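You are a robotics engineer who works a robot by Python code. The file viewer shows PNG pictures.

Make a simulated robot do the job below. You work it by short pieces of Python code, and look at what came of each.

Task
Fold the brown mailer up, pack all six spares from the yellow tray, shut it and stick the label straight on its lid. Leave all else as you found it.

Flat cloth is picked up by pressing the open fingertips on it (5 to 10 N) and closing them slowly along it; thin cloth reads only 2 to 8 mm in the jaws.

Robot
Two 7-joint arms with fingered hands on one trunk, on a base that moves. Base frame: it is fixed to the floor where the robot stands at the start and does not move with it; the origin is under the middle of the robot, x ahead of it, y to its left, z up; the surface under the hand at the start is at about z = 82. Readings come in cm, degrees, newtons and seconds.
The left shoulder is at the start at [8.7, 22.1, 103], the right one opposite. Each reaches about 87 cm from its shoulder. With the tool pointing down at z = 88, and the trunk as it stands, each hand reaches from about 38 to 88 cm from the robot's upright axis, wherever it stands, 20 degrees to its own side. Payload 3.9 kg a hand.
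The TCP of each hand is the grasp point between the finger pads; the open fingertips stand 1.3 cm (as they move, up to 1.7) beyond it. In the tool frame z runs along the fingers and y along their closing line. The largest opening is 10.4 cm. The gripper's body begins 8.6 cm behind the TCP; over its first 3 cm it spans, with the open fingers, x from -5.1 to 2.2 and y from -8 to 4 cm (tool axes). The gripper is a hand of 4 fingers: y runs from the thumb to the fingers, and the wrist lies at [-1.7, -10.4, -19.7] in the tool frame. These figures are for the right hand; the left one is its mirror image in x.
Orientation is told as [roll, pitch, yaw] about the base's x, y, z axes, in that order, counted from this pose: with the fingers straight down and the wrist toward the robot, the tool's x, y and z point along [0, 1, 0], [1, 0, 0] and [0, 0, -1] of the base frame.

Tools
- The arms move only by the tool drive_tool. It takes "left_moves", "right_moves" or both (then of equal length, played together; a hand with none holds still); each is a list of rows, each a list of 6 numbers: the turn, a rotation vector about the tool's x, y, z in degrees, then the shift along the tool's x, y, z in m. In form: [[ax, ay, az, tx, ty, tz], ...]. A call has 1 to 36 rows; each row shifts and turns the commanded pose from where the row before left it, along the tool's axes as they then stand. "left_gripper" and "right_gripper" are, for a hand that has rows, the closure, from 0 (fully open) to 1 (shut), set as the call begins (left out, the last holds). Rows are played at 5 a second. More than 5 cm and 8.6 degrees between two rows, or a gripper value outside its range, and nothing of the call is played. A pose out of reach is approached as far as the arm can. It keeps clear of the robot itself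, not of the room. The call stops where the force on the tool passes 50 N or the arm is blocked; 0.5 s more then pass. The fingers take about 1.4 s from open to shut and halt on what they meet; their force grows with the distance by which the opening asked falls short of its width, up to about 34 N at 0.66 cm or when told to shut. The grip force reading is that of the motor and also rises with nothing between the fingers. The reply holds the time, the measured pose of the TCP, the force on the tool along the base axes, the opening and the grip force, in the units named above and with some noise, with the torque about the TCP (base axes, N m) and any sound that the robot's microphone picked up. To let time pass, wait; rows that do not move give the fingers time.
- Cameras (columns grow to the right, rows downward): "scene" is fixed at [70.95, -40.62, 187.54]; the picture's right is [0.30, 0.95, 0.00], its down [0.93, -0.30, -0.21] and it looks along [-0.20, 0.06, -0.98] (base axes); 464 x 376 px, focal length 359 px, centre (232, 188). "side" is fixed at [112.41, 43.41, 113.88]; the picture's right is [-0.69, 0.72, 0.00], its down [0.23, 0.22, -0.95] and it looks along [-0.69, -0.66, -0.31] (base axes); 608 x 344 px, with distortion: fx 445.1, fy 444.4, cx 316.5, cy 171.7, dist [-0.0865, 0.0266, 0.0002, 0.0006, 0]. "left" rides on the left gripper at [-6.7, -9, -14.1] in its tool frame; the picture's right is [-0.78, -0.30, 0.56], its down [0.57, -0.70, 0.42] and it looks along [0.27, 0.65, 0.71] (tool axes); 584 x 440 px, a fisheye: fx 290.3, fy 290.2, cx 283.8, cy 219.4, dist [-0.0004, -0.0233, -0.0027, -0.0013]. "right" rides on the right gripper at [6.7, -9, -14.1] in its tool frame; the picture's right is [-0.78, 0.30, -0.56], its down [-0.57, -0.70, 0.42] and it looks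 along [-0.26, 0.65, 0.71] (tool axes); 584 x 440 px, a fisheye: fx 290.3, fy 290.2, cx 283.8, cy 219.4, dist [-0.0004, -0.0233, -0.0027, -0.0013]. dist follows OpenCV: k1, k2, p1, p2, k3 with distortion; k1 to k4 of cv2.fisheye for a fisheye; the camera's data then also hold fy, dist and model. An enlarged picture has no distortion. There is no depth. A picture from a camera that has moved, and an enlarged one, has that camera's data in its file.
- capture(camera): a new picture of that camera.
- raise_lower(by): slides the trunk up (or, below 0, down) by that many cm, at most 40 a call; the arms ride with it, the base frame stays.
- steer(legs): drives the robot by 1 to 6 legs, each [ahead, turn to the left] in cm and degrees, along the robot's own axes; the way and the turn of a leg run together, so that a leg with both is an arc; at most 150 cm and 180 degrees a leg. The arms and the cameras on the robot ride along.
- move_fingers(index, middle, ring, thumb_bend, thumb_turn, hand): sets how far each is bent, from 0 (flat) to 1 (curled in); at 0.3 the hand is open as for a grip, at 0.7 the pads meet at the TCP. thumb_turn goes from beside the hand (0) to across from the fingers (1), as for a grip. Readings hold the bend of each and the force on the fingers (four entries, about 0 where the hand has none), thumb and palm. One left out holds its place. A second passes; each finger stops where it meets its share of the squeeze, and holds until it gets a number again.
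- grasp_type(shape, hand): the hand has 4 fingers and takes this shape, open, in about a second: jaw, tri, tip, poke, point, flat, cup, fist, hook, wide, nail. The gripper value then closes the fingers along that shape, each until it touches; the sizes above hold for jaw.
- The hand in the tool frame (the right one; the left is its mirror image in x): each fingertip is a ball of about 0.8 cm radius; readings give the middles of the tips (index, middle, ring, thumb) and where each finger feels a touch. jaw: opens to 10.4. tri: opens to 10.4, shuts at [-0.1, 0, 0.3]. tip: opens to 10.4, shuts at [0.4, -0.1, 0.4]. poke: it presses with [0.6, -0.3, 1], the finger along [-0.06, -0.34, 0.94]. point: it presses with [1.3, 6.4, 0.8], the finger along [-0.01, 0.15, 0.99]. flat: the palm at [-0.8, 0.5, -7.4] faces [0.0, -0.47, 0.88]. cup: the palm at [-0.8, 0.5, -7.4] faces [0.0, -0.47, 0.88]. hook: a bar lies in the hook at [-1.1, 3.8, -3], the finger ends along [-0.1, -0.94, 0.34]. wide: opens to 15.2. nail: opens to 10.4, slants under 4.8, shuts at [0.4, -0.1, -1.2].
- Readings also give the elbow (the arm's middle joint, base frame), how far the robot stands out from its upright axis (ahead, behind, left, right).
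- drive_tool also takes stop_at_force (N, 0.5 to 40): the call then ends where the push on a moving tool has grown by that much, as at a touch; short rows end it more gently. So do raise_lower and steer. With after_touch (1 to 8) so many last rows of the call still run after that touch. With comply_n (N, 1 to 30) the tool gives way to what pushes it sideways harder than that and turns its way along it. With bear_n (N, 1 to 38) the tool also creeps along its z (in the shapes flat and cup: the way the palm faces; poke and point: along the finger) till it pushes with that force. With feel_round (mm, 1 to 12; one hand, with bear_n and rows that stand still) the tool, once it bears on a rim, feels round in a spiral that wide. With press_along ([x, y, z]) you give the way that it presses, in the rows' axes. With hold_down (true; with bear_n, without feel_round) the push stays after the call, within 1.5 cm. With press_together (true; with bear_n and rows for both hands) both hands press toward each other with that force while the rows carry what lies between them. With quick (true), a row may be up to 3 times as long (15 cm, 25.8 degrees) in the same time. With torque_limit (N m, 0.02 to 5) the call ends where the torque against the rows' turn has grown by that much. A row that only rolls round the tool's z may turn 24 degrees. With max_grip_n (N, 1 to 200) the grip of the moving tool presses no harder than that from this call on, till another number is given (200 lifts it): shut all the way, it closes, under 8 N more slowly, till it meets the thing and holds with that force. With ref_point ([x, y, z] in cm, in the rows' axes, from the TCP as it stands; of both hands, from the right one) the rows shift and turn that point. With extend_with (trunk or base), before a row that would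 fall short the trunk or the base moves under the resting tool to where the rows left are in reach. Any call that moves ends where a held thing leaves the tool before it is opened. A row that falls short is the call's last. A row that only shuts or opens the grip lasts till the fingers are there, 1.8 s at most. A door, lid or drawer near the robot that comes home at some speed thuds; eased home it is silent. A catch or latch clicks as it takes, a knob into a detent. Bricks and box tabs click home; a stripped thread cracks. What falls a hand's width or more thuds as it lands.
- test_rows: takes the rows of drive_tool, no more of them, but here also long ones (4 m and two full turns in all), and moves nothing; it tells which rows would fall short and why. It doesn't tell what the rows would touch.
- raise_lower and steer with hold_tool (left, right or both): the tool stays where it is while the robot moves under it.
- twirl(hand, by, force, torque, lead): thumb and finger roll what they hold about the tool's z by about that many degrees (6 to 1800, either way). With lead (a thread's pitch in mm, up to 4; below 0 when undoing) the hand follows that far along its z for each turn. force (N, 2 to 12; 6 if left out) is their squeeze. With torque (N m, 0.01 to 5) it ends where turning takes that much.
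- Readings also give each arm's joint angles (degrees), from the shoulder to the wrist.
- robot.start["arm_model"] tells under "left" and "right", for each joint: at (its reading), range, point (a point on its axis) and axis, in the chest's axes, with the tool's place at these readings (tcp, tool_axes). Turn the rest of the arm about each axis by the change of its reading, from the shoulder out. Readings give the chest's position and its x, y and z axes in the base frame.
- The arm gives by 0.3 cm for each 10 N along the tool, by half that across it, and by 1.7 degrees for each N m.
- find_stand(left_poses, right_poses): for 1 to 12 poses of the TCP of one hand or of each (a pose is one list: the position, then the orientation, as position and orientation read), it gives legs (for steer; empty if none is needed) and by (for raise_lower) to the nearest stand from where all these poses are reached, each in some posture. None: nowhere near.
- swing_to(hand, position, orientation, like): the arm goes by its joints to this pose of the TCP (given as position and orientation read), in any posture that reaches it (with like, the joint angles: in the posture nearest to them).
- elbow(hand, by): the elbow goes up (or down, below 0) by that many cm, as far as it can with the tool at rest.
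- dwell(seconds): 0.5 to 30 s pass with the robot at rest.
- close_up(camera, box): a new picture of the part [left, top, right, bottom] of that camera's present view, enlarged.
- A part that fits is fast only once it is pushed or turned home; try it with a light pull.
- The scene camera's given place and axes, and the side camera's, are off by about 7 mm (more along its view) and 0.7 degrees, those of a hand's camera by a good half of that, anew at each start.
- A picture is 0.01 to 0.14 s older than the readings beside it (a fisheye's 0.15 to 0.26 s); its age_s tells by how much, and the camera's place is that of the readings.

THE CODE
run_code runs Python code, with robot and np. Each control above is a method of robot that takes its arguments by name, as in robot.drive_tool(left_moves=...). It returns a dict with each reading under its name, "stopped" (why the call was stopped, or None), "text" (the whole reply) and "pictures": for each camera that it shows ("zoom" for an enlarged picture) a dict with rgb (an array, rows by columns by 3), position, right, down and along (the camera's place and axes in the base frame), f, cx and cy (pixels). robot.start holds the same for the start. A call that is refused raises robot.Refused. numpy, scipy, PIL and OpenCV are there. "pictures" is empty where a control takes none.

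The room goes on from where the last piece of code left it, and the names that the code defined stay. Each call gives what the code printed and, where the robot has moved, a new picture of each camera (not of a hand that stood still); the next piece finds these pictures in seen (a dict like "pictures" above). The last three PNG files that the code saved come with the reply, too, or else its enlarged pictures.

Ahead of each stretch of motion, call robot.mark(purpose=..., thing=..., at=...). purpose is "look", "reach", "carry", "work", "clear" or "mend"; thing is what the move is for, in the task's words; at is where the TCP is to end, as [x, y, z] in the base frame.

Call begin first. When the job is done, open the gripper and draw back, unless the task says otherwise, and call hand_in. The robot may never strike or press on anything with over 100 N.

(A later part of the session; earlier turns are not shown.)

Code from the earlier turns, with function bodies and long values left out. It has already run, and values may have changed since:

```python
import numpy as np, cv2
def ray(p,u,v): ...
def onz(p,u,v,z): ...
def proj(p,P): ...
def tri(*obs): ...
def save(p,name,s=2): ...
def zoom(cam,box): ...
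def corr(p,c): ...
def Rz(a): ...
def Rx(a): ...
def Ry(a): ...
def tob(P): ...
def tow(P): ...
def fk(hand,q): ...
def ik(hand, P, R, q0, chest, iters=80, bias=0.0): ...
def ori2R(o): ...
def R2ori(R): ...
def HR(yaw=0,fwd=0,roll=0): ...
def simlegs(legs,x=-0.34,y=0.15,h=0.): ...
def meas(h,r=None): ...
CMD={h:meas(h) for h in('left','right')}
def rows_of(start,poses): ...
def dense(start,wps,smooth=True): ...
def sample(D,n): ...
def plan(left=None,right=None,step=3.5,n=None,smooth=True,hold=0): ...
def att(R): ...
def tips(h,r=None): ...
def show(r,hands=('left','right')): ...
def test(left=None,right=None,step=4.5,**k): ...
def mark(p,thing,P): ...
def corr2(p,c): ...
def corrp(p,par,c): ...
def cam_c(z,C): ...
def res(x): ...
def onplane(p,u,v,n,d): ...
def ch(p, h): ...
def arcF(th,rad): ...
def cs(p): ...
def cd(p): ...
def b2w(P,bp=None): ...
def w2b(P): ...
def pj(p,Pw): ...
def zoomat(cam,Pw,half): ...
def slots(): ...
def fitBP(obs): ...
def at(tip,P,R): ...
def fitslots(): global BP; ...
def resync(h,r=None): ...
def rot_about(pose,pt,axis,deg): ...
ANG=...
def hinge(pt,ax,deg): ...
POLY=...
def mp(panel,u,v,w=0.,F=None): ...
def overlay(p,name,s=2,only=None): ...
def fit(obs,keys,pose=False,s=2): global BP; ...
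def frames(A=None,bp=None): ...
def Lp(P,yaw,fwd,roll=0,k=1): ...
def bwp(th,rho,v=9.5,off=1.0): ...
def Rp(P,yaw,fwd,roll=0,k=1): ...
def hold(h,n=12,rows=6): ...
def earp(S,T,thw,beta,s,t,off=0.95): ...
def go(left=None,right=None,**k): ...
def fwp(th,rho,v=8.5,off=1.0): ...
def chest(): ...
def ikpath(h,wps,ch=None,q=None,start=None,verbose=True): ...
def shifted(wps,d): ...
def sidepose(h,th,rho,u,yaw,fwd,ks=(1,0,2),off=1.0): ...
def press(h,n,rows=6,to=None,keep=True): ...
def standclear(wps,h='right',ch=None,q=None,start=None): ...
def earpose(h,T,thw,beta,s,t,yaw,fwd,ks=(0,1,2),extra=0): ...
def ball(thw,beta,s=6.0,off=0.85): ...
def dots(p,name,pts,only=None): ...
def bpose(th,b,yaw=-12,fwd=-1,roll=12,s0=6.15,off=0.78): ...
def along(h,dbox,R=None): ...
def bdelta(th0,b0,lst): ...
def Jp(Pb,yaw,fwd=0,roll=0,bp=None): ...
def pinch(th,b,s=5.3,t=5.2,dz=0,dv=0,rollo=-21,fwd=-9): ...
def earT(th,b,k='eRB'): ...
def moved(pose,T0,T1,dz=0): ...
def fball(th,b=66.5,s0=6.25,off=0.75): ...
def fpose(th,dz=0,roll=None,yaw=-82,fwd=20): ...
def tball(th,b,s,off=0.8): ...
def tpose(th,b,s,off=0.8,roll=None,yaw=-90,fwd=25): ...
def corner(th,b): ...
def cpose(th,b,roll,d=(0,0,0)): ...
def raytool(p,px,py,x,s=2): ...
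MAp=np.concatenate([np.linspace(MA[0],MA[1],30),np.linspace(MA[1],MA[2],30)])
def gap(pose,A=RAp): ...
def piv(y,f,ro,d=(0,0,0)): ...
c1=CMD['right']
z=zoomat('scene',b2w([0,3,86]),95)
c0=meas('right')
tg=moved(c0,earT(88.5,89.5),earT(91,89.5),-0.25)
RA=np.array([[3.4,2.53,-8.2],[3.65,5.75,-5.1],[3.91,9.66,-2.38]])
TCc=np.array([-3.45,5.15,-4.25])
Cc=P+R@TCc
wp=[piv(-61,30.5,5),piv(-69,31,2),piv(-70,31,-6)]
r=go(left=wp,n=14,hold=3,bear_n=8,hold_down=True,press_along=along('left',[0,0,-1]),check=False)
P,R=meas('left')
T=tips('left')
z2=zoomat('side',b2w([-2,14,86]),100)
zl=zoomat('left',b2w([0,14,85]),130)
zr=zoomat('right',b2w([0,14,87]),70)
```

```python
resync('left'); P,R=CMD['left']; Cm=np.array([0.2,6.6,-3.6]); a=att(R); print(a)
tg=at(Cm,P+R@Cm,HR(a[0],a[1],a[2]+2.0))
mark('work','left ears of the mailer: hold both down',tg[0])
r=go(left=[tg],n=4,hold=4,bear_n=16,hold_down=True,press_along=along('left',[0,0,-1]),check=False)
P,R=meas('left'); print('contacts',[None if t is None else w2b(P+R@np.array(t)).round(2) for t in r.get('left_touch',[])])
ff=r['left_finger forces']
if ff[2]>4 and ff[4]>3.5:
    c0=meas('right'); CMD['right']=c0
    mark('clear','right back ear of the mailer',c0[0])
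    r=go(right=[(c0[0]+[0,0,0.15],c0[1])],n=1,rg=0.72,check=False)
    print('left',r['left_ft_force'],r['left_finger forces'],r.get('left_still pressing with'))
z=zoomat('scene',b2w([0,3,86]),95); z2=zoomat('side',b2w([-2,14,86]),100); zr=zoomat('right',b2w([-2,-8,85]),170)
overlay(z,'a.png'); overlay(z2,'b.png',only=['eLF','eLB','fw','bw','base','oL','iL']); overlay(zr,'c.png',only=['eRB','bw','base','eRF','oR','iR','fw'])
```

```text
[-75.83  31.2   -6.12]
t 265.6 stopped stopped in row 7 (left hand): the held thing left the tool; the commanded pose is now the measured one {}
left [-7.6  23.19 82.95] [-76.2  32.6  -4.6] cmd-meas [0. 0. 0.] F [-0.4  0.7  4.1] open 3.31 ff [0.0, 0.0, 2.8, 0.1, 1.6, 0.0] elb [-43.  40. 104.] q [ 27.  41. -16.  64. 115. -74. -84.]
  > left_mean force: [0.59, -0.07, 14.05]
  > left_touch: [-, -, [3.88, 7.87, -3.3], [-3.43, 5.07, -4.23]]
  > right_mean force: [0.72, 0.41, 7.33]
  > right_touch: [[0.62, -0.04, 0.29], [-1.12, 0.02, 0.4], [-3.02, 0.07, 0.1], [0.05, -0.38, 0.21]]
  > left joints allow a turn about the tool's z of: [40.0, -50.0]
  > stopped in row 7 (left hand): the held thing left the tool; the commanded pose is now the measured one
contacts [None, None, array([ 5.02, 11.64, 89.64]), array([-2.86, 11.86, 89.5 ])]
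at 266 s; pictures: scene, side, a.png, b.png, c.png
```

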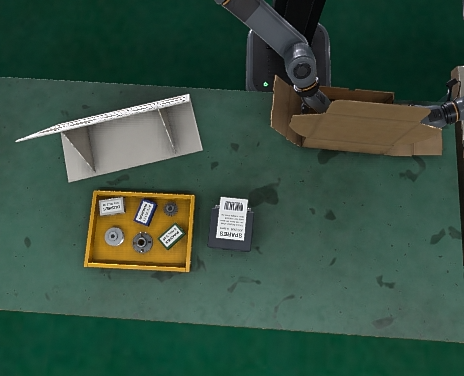

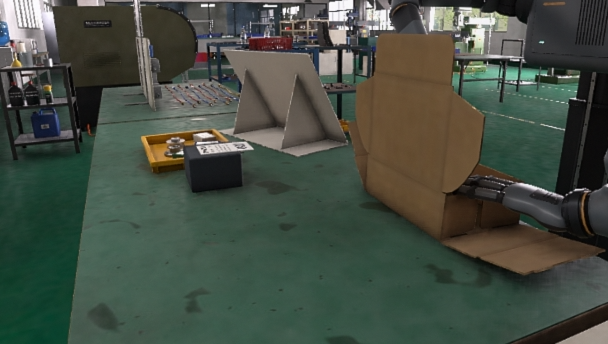

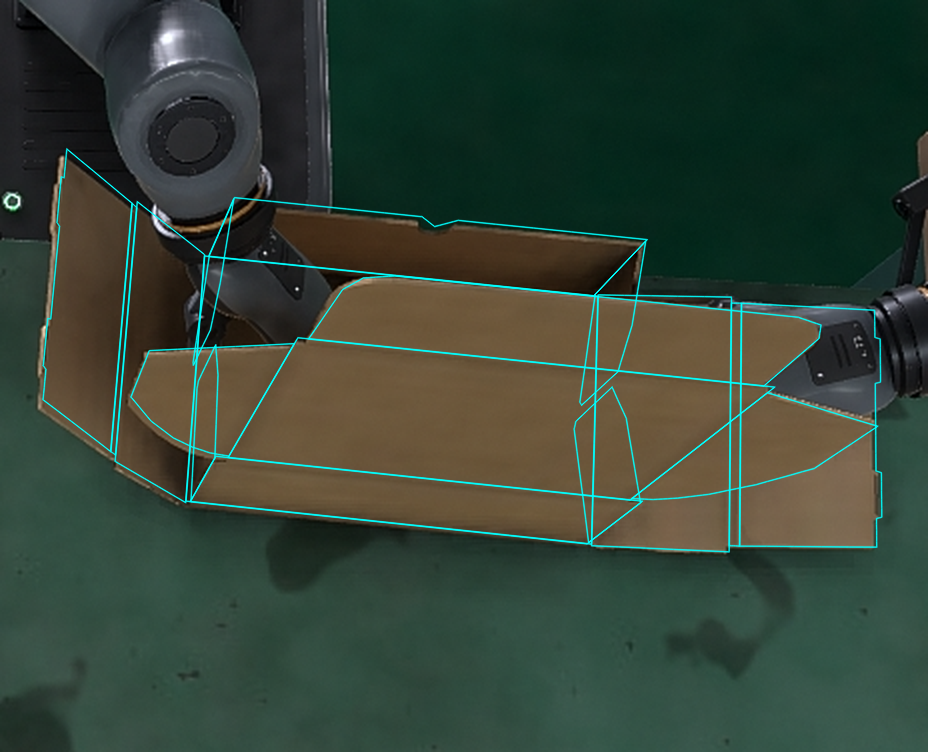

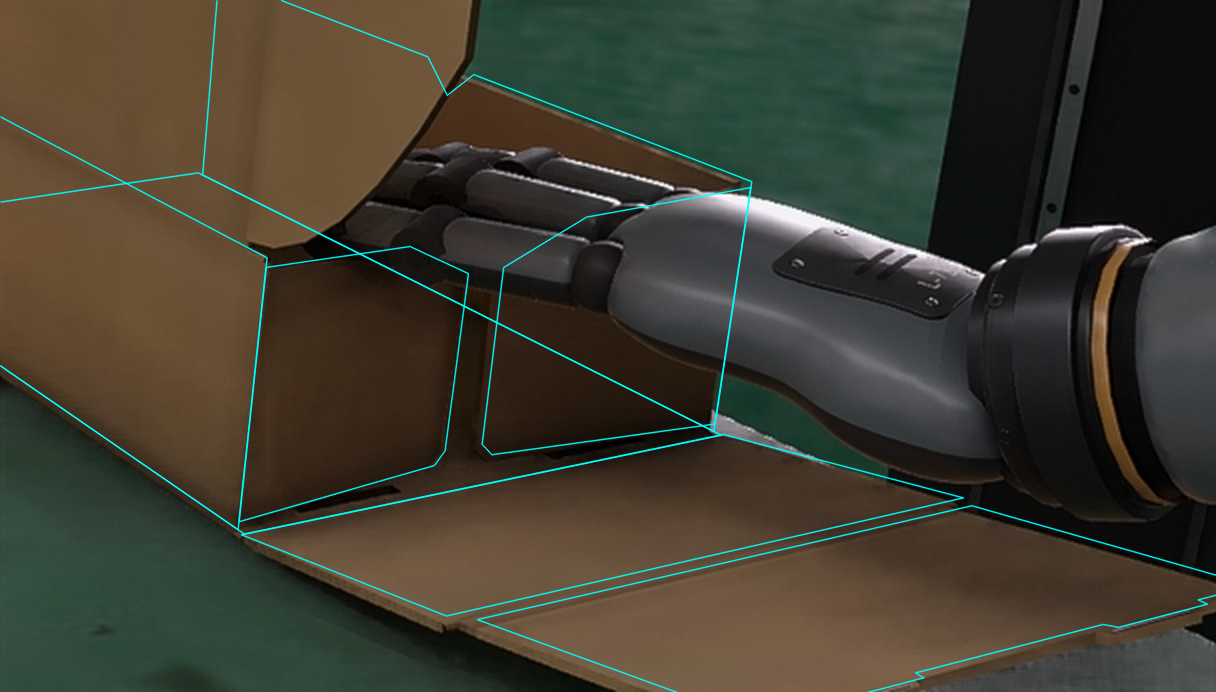

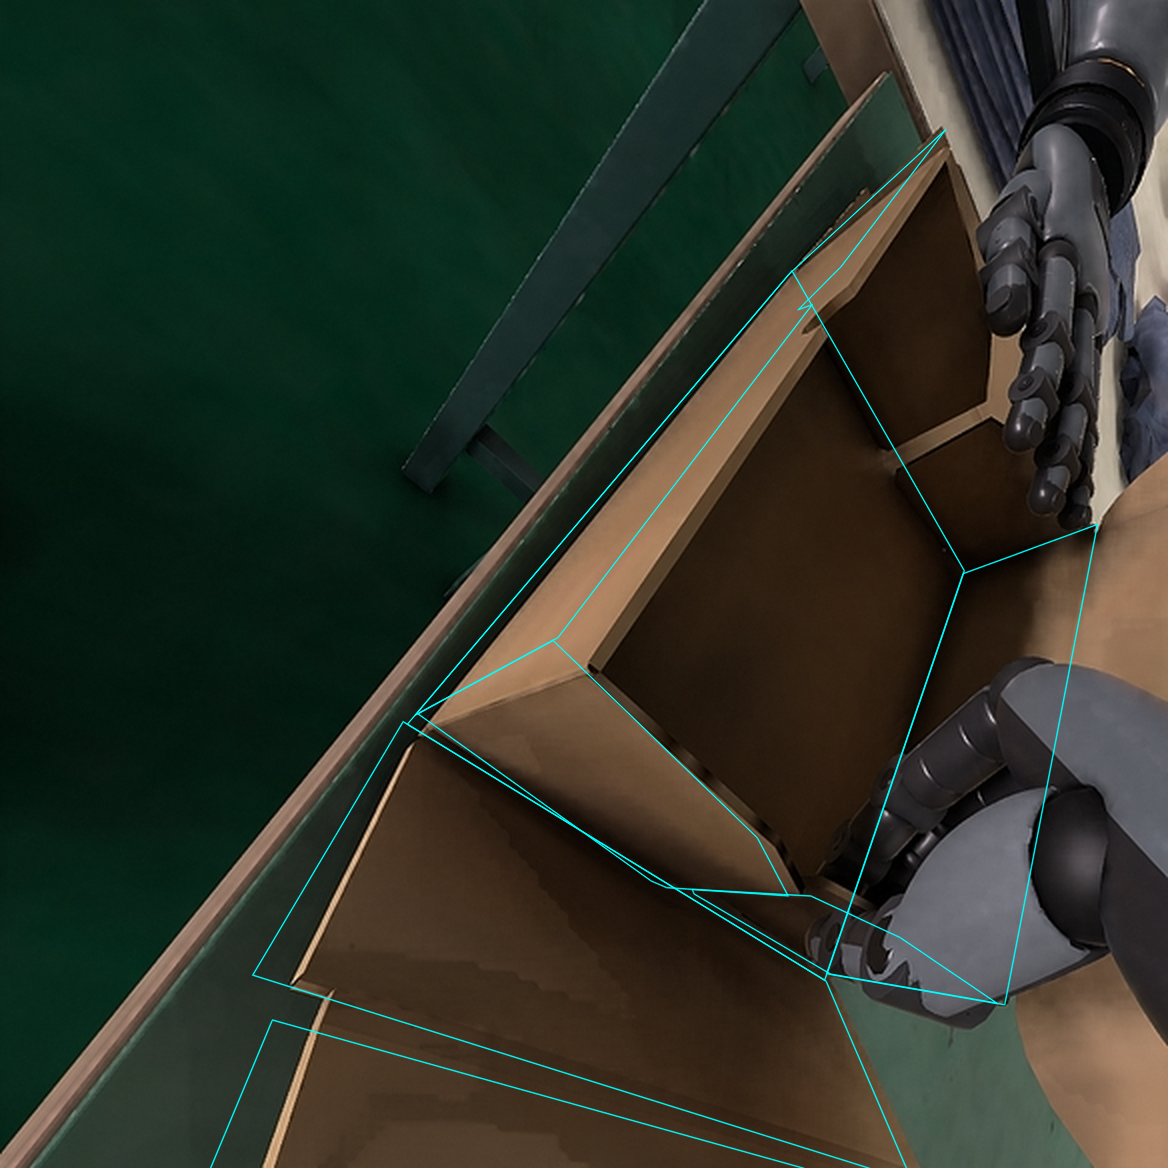

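```python
resync('left')
r=hold('left',16,rows=6)
P,R=meas('left'); print('contacts',[None if t is None else w2b(P+R@np.array(t)).round(2) for t in r.get('left_touch',[])],r.get('left_still pressing with'))
ff=r['left_finger forces']
if ff[2]>4 and ff[4]>3.0:
    c0=meas('right'); CMD['right']=c0
    mark('clear','right back ear of the mailer',c0[0])
    r=go(right=[(c0[0]+[0,0,0.15],c0[1])],n=1,rg=0.72,check=False)
    print('left',r['left_ft_force'],r['left_finger forces'],r.get('left_still pressing with'))
z=zoomat('scene',b2w([0,3,86]),95); zr=zoomat('right',b2w([-2,-8,85]),170)
overlay(z,'a.png'); overlay(zr,'c.png',only=['eRB','bw','base','eRF','oR','iR','fw'])
```

```text
t 266.5 stopped stopped in row 3 (left hand): the held thing left the tool; the commanded pose is now the measured one {}
left [-7.56 23.19 82.93] [-76.2  33.1  -4.8] cmd-meas [0. 0. 0.] F [-0.3  0.9  5. ] open 3.3 ff [0.0, 0.0, 3.0, 0.0, 1.4, 0.0] elb [-43.  40. 104.] q [ 27.  40. -16.  63. 115. -75. -84.]
  > left_mean force: [0.21, 0.76, 6.85]
  > left_touch: [-, -, [3.86, 7.9, -3.36], [-3.54, 5.01, -4.14]]
  > right_mean force: [-0.18, 0.36, 7.66]
  > right_touch: [[0.69, -0.09, 0.24], [-1.19, 0.04, 0.33], [-3.0, 0.08, 0.13], [0.12, -0.47, 0.18]]
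  > left joints allow a turn about the tool's z of: [40.0, -50.0]
  > stopped in row 3 (left hand): the held thing left the tool; the commanded pose is now the measured one
contacts [None, None, array([ 5.05, 11.72, 89.72]), array([-2.93, 11.89, 89.41])] None
at 267 s; pictures: scene, side, a.png, c.png
```

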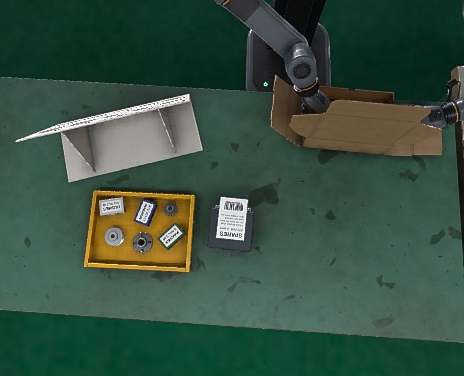

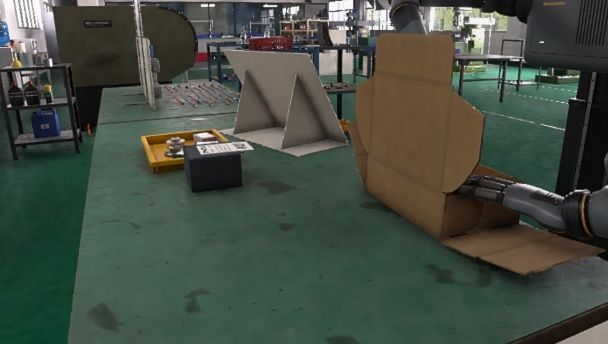

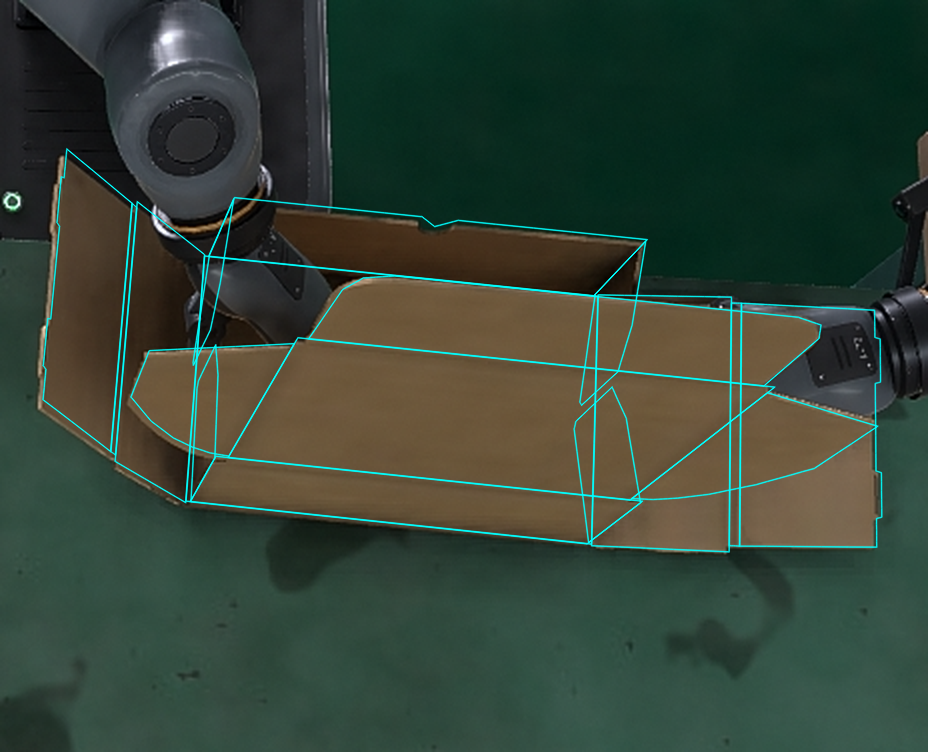

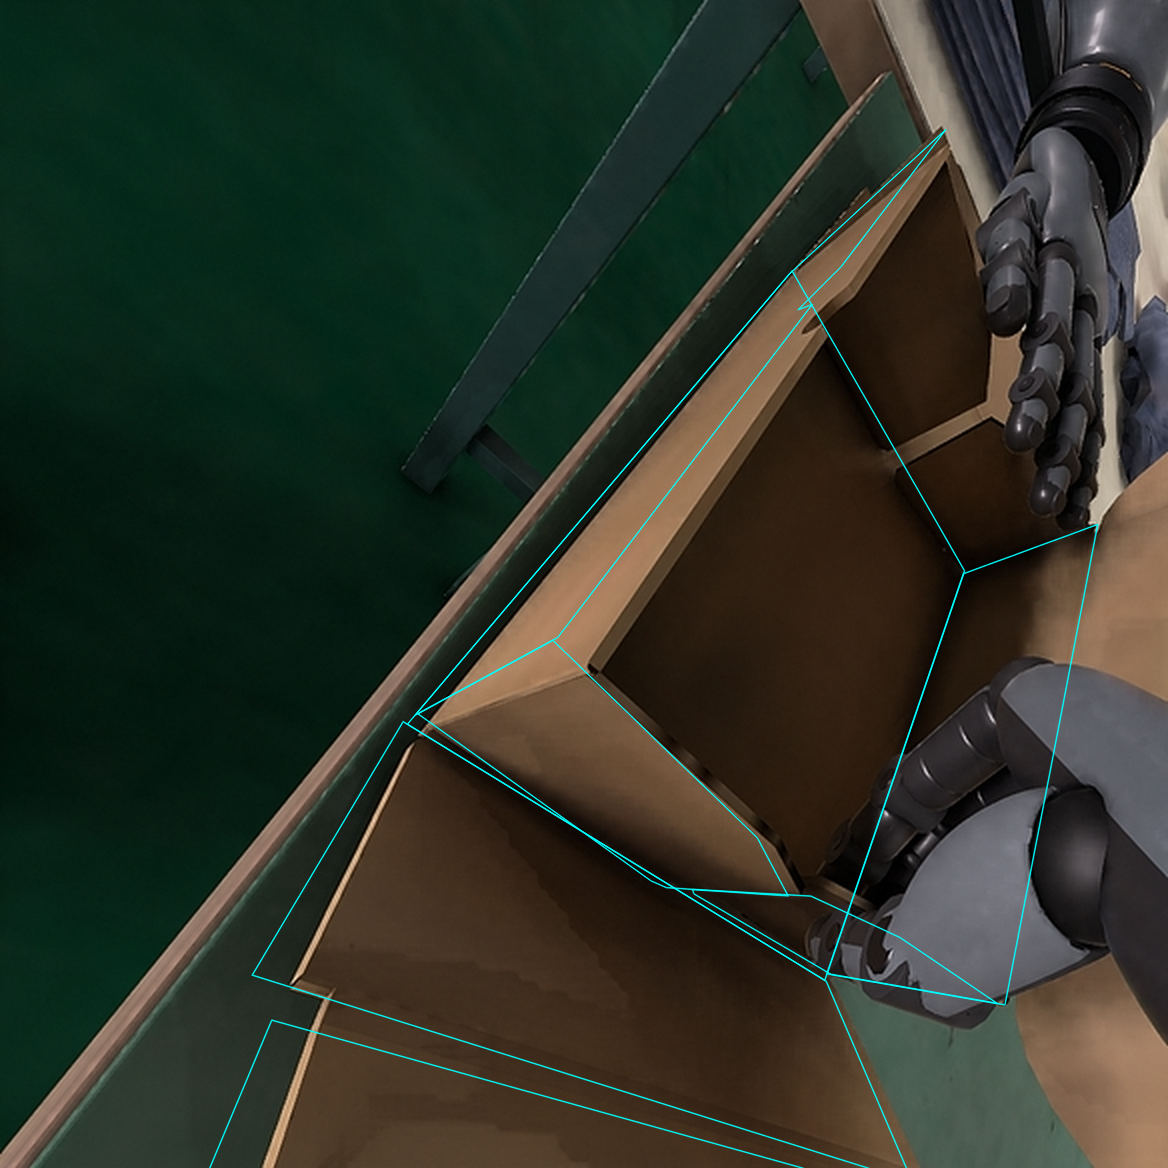

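```python
resync('left'); P,R=CMD['left']; a=att(R); tg=at(Cm,P+R@Cm,HR(a[0],a[1]-1.0,a[2]+1.0))
r=go(left=[tg],n=3,hold=5,lg=0.0,bear_n=15,hold_down=True,press_along=along('left',[0,0,-1]),check=False)
P,R=meas('left'); print('contacts',[None if t is None else w2b(P+R@np.array(t)).round(2) for t in r.get('left_touch',[])],r.get('left_still pressing with'),r['left_fingertips'])
ff=r['left_finger forces']
if ff[2]>4 and ff[4]>3.0 and r['stopped'] is None:
    c0=meas('right'); CMD['right']=c0
    mark('clear','right back ear of the mailer',c0[0])
    r=go(right=[(c0[0]+[0,0,0.15],c0[1])],n=1,rg=0.72,check=False)
    print('left',r['left_ft_force'],r['left_finger forces'],r.get('left_still pressing with'))
z=zoomat('scene',b2w([0,3,86]),95); zr=zoomat('right',b2w([-2,-8,85]),170)
overlay(z,'a.png'); overlay(zr,'c.png',only=['eRB','bw','base','eRF','oR','iR','fw'])
```

```text
t 268.6 stopped None {}
left [-7.18 23.36 82.7 ] [-76.3  32.6  -4.4] cmd-meas [0. 0. 0.] F [ 2.3 -0.5 15.3] open 9.6 ff [0.1, 0.0, 2.9, 0.0, 12.9, 0.0] elb [-43.  40. 104.] q [ 28.  40. -16.  62. 115. -75. -85.]
  > left_mean force: [1.64, -1.28, 15.02]
  > left_touch: [-, -, [3.92, 7.96, -3.36], [-3.98, 4.9, -4.32]]
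  > right_mean force: [0.91, 0.8, 7.25]
  > right_touch: [[0.71, -0.14, 0.28], [-1.19, 0.0, 0.39], [-2.93, 0.16, 0.12], [0.12, -0.43, 0.19]]
  > left joints allow a turn about the tool's z of: [40.0, -50.0]
contacts [None, None, array([ 5.46, 11.81, 89.5 ]), array([-3.06, 12.06, 89.27])] 15 [[-1.62, 9.58, -2.42], [1.2, 10.5, -1.93], [3.88, 9.6, -2.43], [-3.98, 5.57, -4.72]]
at 269 s; pictures: scene, left, side, a.png, c.png
```

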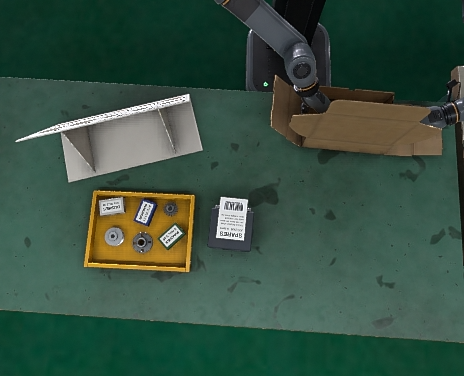

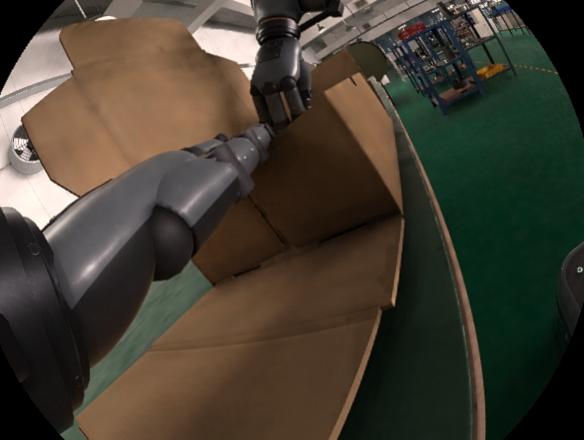

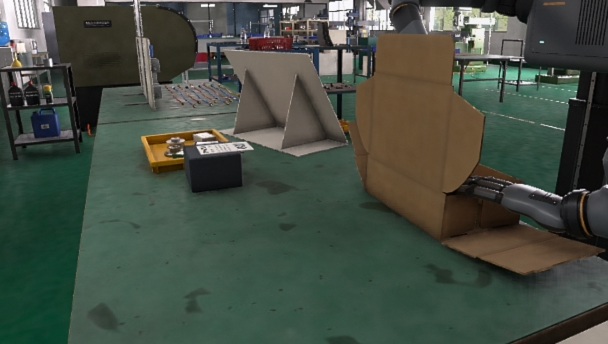

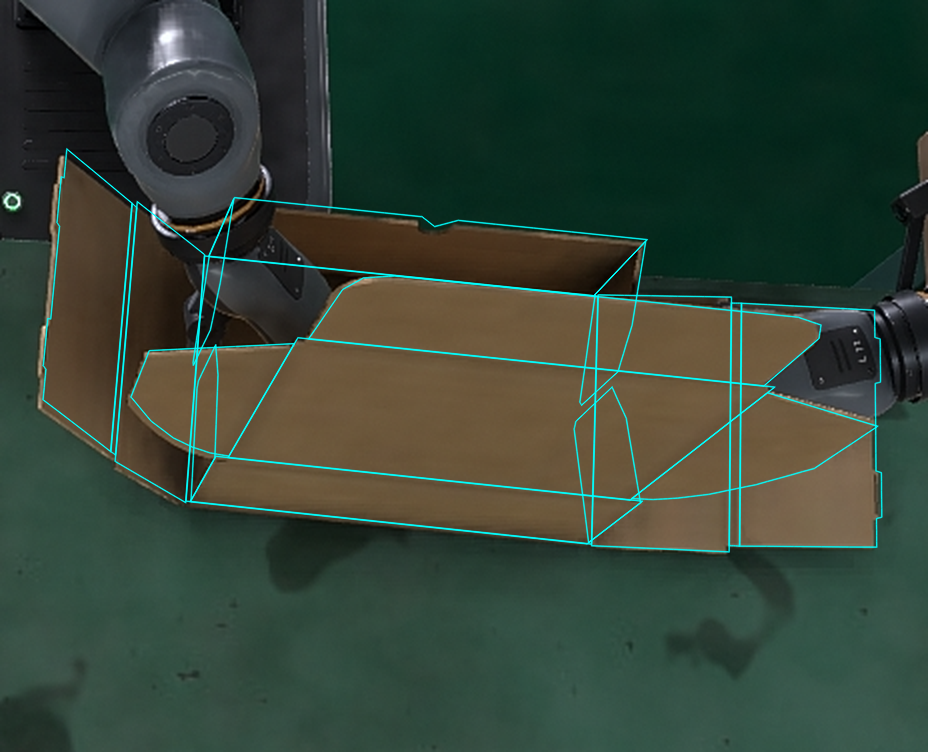

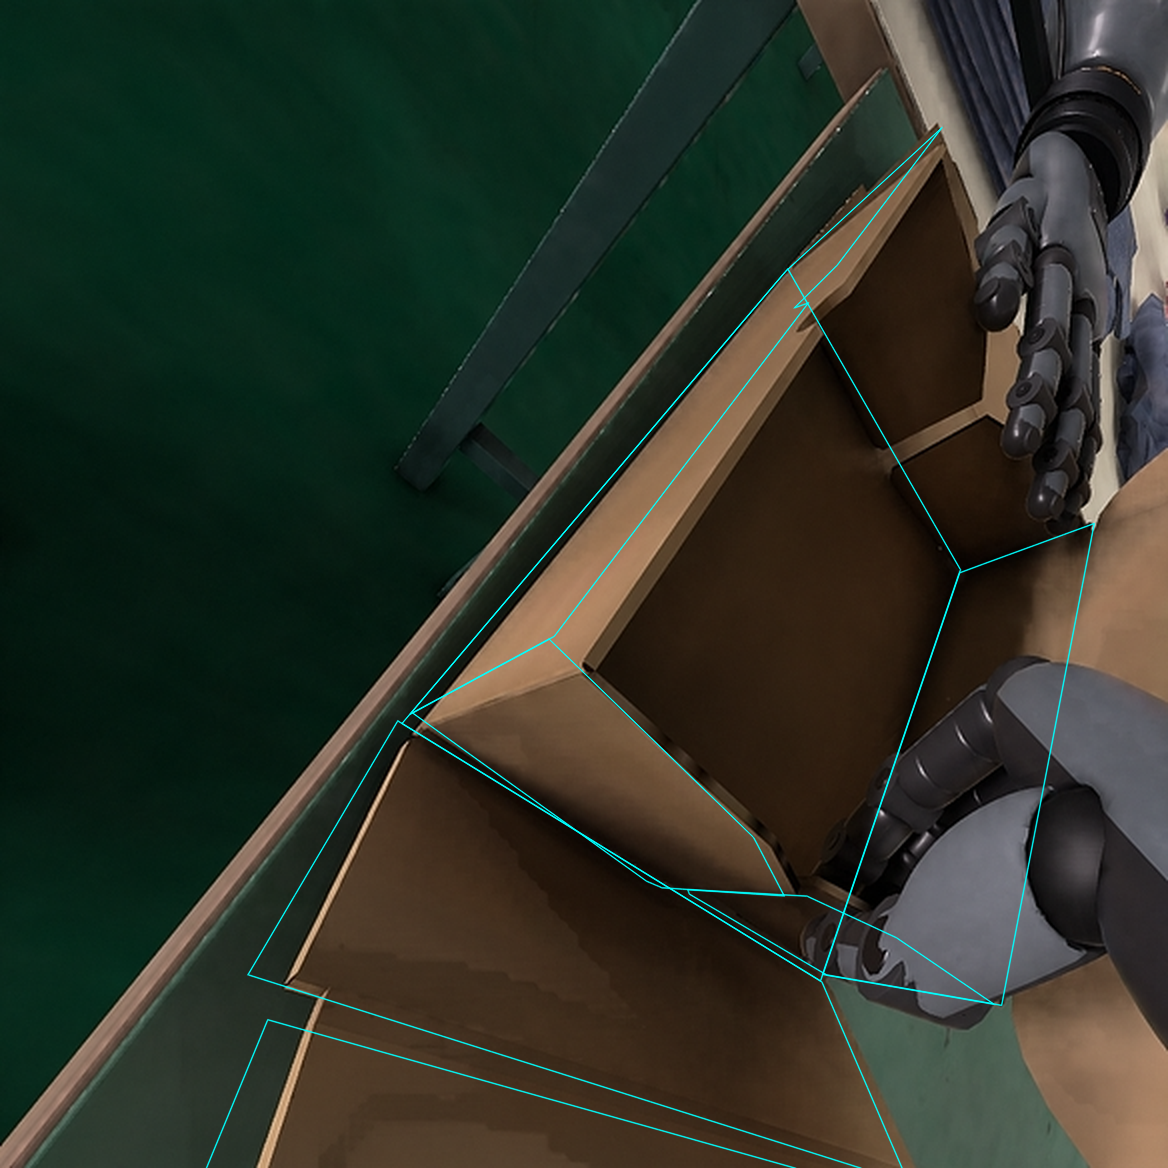

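```python
resync('left'); P,R=CMD['left']; a=att(R); tg=at(Cm,P+R@Cm,HR(a[0],a[1],a[2]-2.8))
r=go(left=[tg],n=3,hold=3,bear_n=16,hold_down=True,press_along=along('left',[0,0,-1]),check=False)
ff=r['left_finger forces']
if ff[2]>5 and ff[4]>3.0 and r['stopped'] is None:
    c0=meas('right'); CMD['right']=c0
    mark('clear','right back ear of the mailer',c0[0])
    r=go(right=[(c0[0]+[0,0,0.15],c0[1])],n=1,rg=0.72,check=False)
    print('left',r['left_ft_force'],r['left_finger forces'],r.get('left_still pressing with'))
z=zoomat('scene',b2w([0,3,86]),95); zr=zoomat('right',b2w([-2,-8,85]),170)
overlay(z,'a.png'); overlay(zr,'c.png',only=['eRB','bw','base','eRF','oR','iR','fw'])
```

```text
t 270.3 stopped None {}
left [-7.41 23.11 82.74] [-76.3  32.8  -6.2] cmd-meas [0. 0. 0.] F [ 2.1 -1.  15.8] open 9.6 ff [0.0, 0.0, 9.1, 0.0, 7.0, 0.0] elb [-43.  40. 104.] q [ 28.  40. -16.  61. 115. -76. -84.]
  > left_mean force: [1.68, -1.27, 16.01]
  > left_touch: [-, -, [3.92, 8.02, -3.5], [-4.09, 4.91, -4.31]]
  > right_mean force: [0.95, 0.31, 7.65]
  > right_touch: [[0.67, -0.09, 0.23], [-1.16, -0.01, 0.43], [-3.03, 0.06, 0.1], [0.08, -0.43, 0.16]]
  > left joints allow a turn about the tool's z of: [30.0, -50.0]
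t 271.0 stopped None {}
right [-6.62 -3.86 86.98] [ 77.7  -9.4 -21.7] cmd-meas [-0.02 -0.02  0.37] F [-0.2 -0.1  0.1] open 0.52 ff [0.7, 0.0, 0.0, 0.1, 0.1, 0.0] elb [-32. -34. 124.] q [  84.   49. -109.  102.   51.  -26.   14.]
  > left_touch: [-, -, [3.92, 7.98, -3.52], [-4.1, 4.88, -4.22]]
  > right_touch: [[0.64, -0.06, 0.38], -, -, -]
  > right joints allow a turn about the tool's z of: [170.0, -10.0]
left [0.4, -1.1, 17.5] [0.1, 0.0, 10.4, 0.0, 7.2, 0.0] 16
at 271 s; pictures: scene, right, side, a.png, c.png
```

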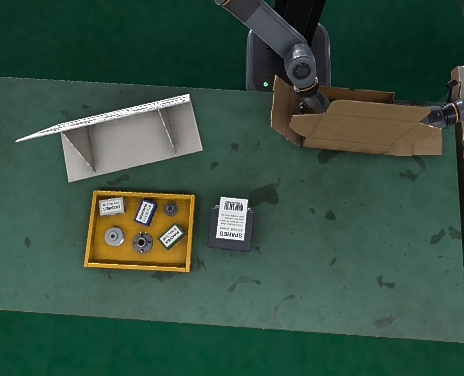

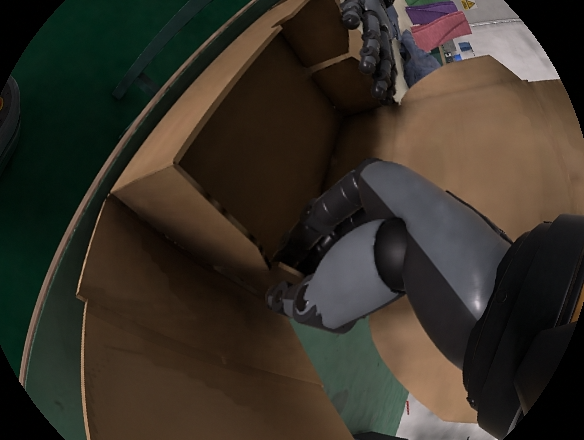

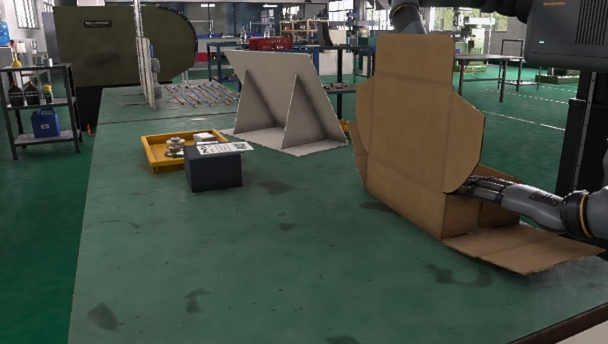

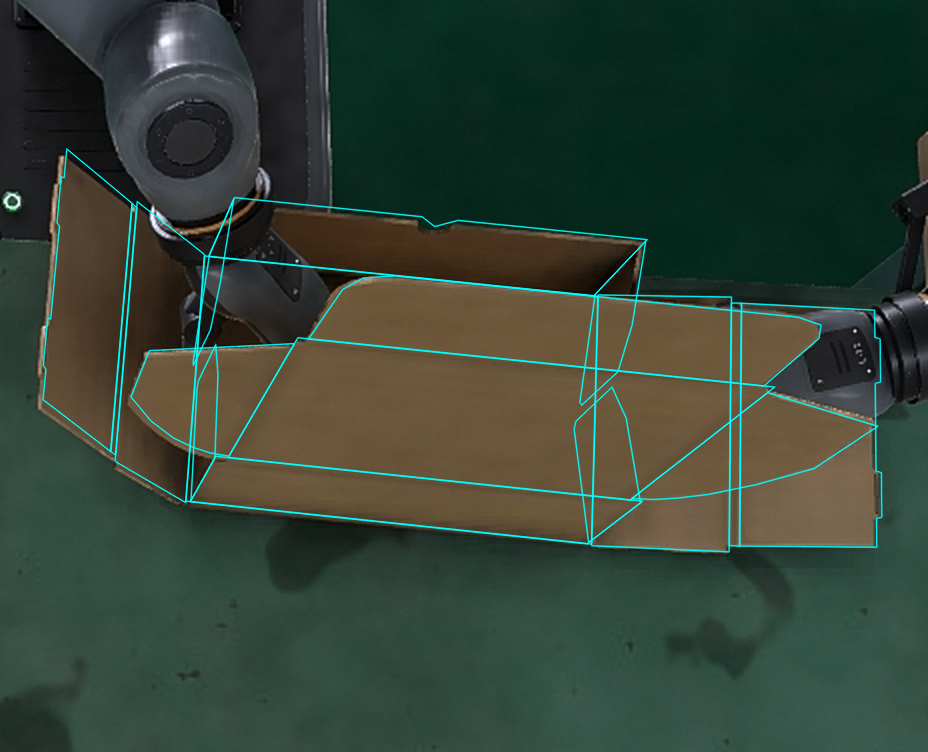

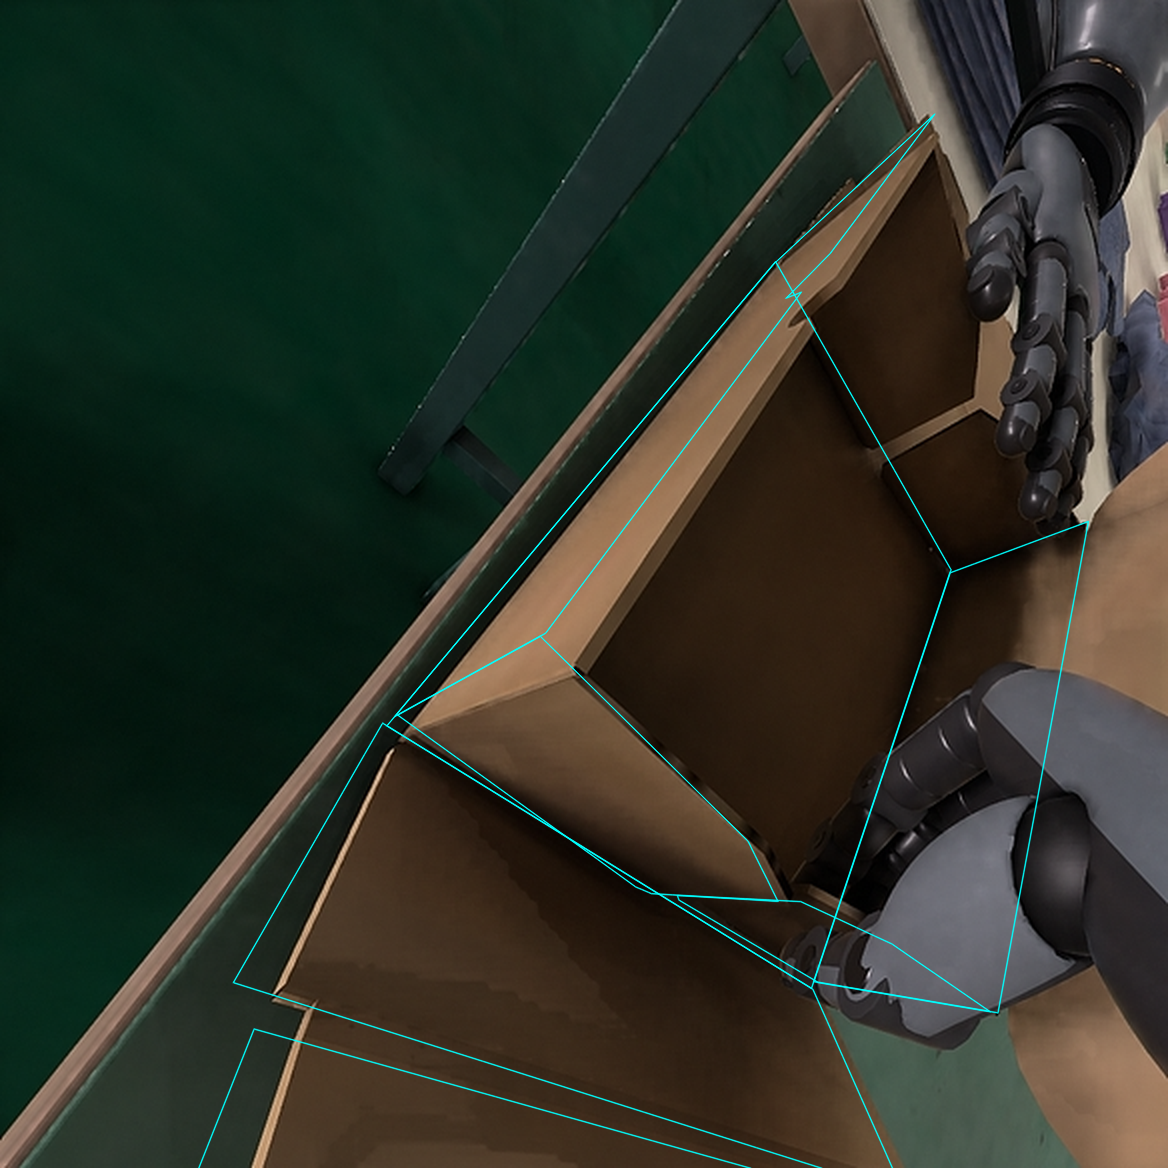

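```python
import inspect
C={c:robot.capture(camera=c)['pictures'][c] for c in ('scene','side','right','left')}
save(C['scene'],'a.png',2.2); save(C['side'],'b.png',2); save(C['right'],'c.png',2)
```

```text
at 271 s; pictures: a.png, b.png, c.png
```

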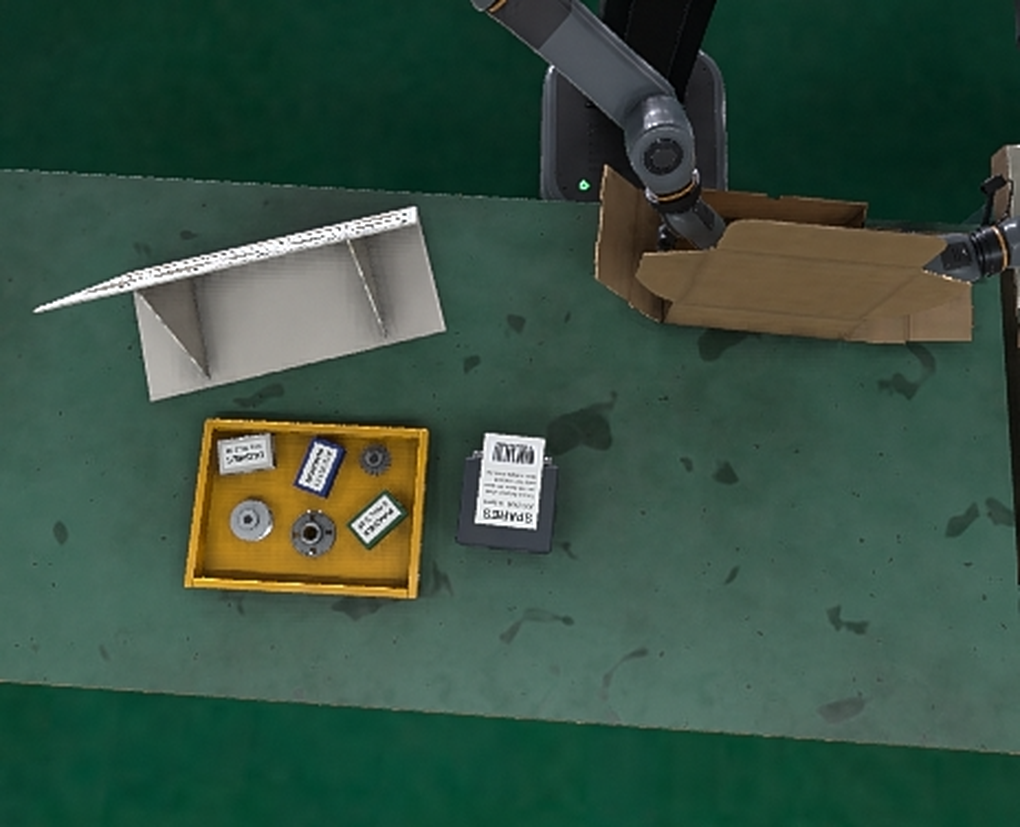

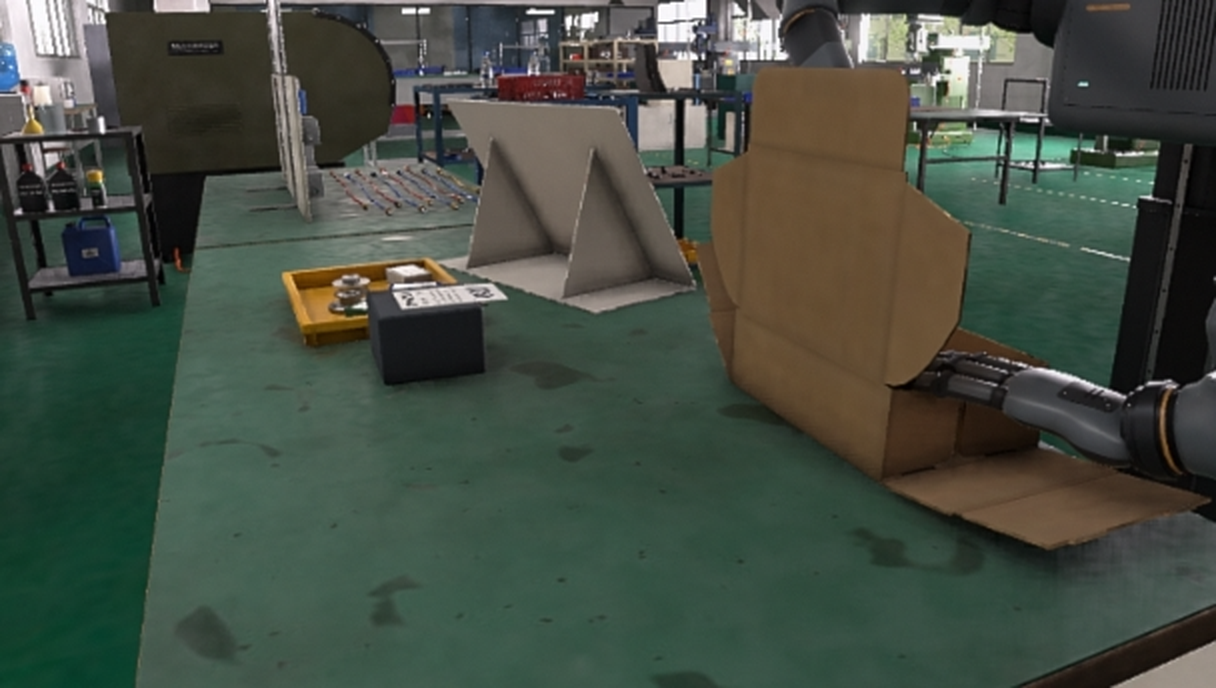

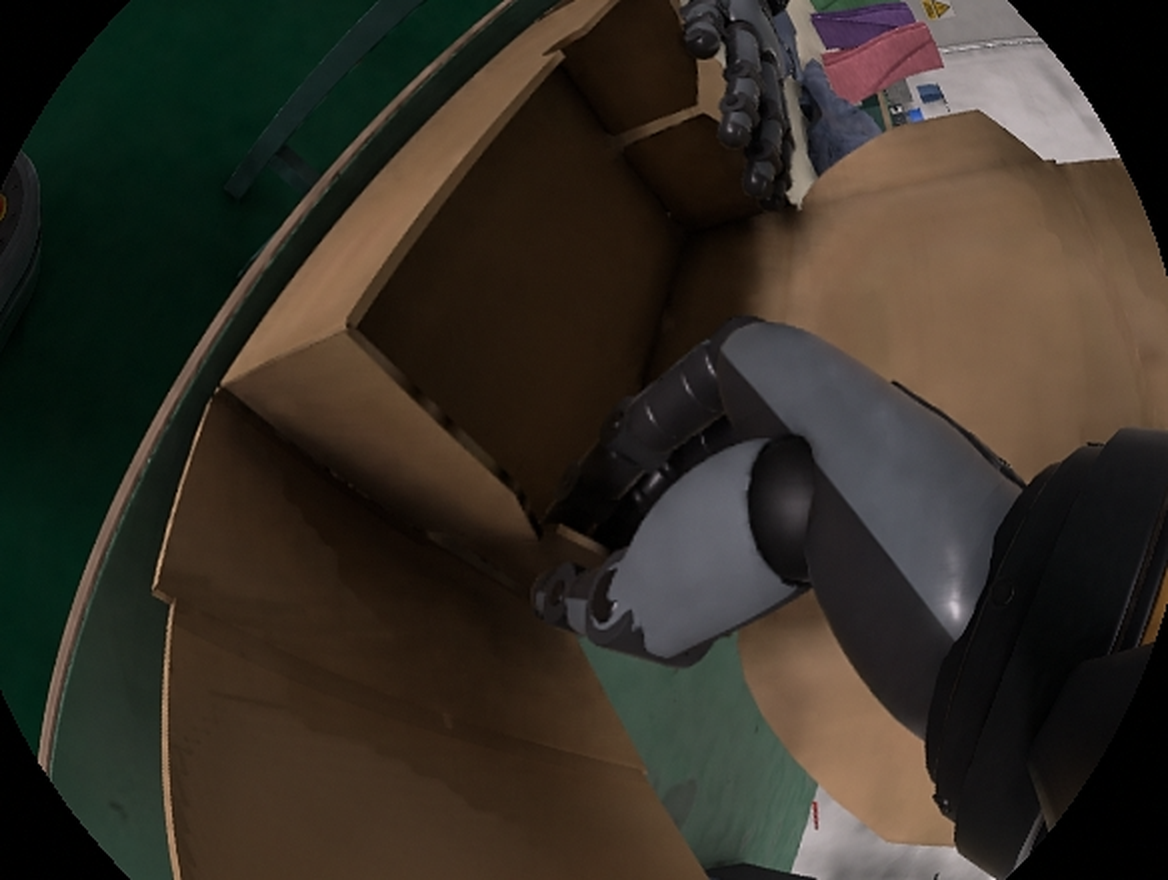

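```python
for k in ('oR','rR','iR','bw','lid','dR','tuck','eRB','fw'): print(k,np.round(POLY[k],2).tolist())
z1=zoomat('side',b2w([8,0,97]),130); overlay(z1,'a.png')
z2=zoomat('scene',b2w([0,-8,92]),60); overlay(z2,'b.png')
```

```text
oR [[-8.58, -12.85], [-8.58, -20.9], [8.58, -20.9], [8.58, -12.85]]
rR [[-8.17, -20.9], [-8.17, -21.5], [8.17, -21.5], [8.17, -20.9]]
iR [[-8.17, -21.5], [-7.85, -29.27], [-6.0, -29.27], [-5.9, -29.57], [-3.0, -29.57], [-2.9, -29.27], [2.9, -29.27], [3.0, -29.57], [5.9, -29.57], [6.0, -29.27], [7.85, -29.27], [8.17, -21.5]]
bw [[8.48, -12.57], [16.42, -12.57], [16.42, 12.57], [8.48, 12.57]]
lid [[16.42, -11.84], [32.95, -11.84], [32.95, 11.84], [16.42, 11.84]]
dR [[16.65, -11.84], [16.85, -13.0], [17.45, -14.15], [18.5, -15.45], [20.6, -17.1], [23.66, -18.74], [29.73, -18.74], [32.25, -11.84]]
tuck [[32.95, -11.3], [38.4, -11.1], [39.7, -10.5], [40.2, -9.2], [40.2, 9.2], [39.7, 10.5], [38.4, 11.1], [32.95, 11.3]]
eRB [[8.72, -12.57], [8.72, -20.2], [9.1, -20.57], [14.55, -20.57], [15.8, -18.03], [16.15, -12.57]]
fw [[-8.48, -12.57], [-16.33, -12.57], [-16.33, -1.1], [-15.3, 0.0], [-16.33, 1.1], [-16.33, 12.57], [-8.48, 12.57]]
at 271 s; pictures: a.png, b.png
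```

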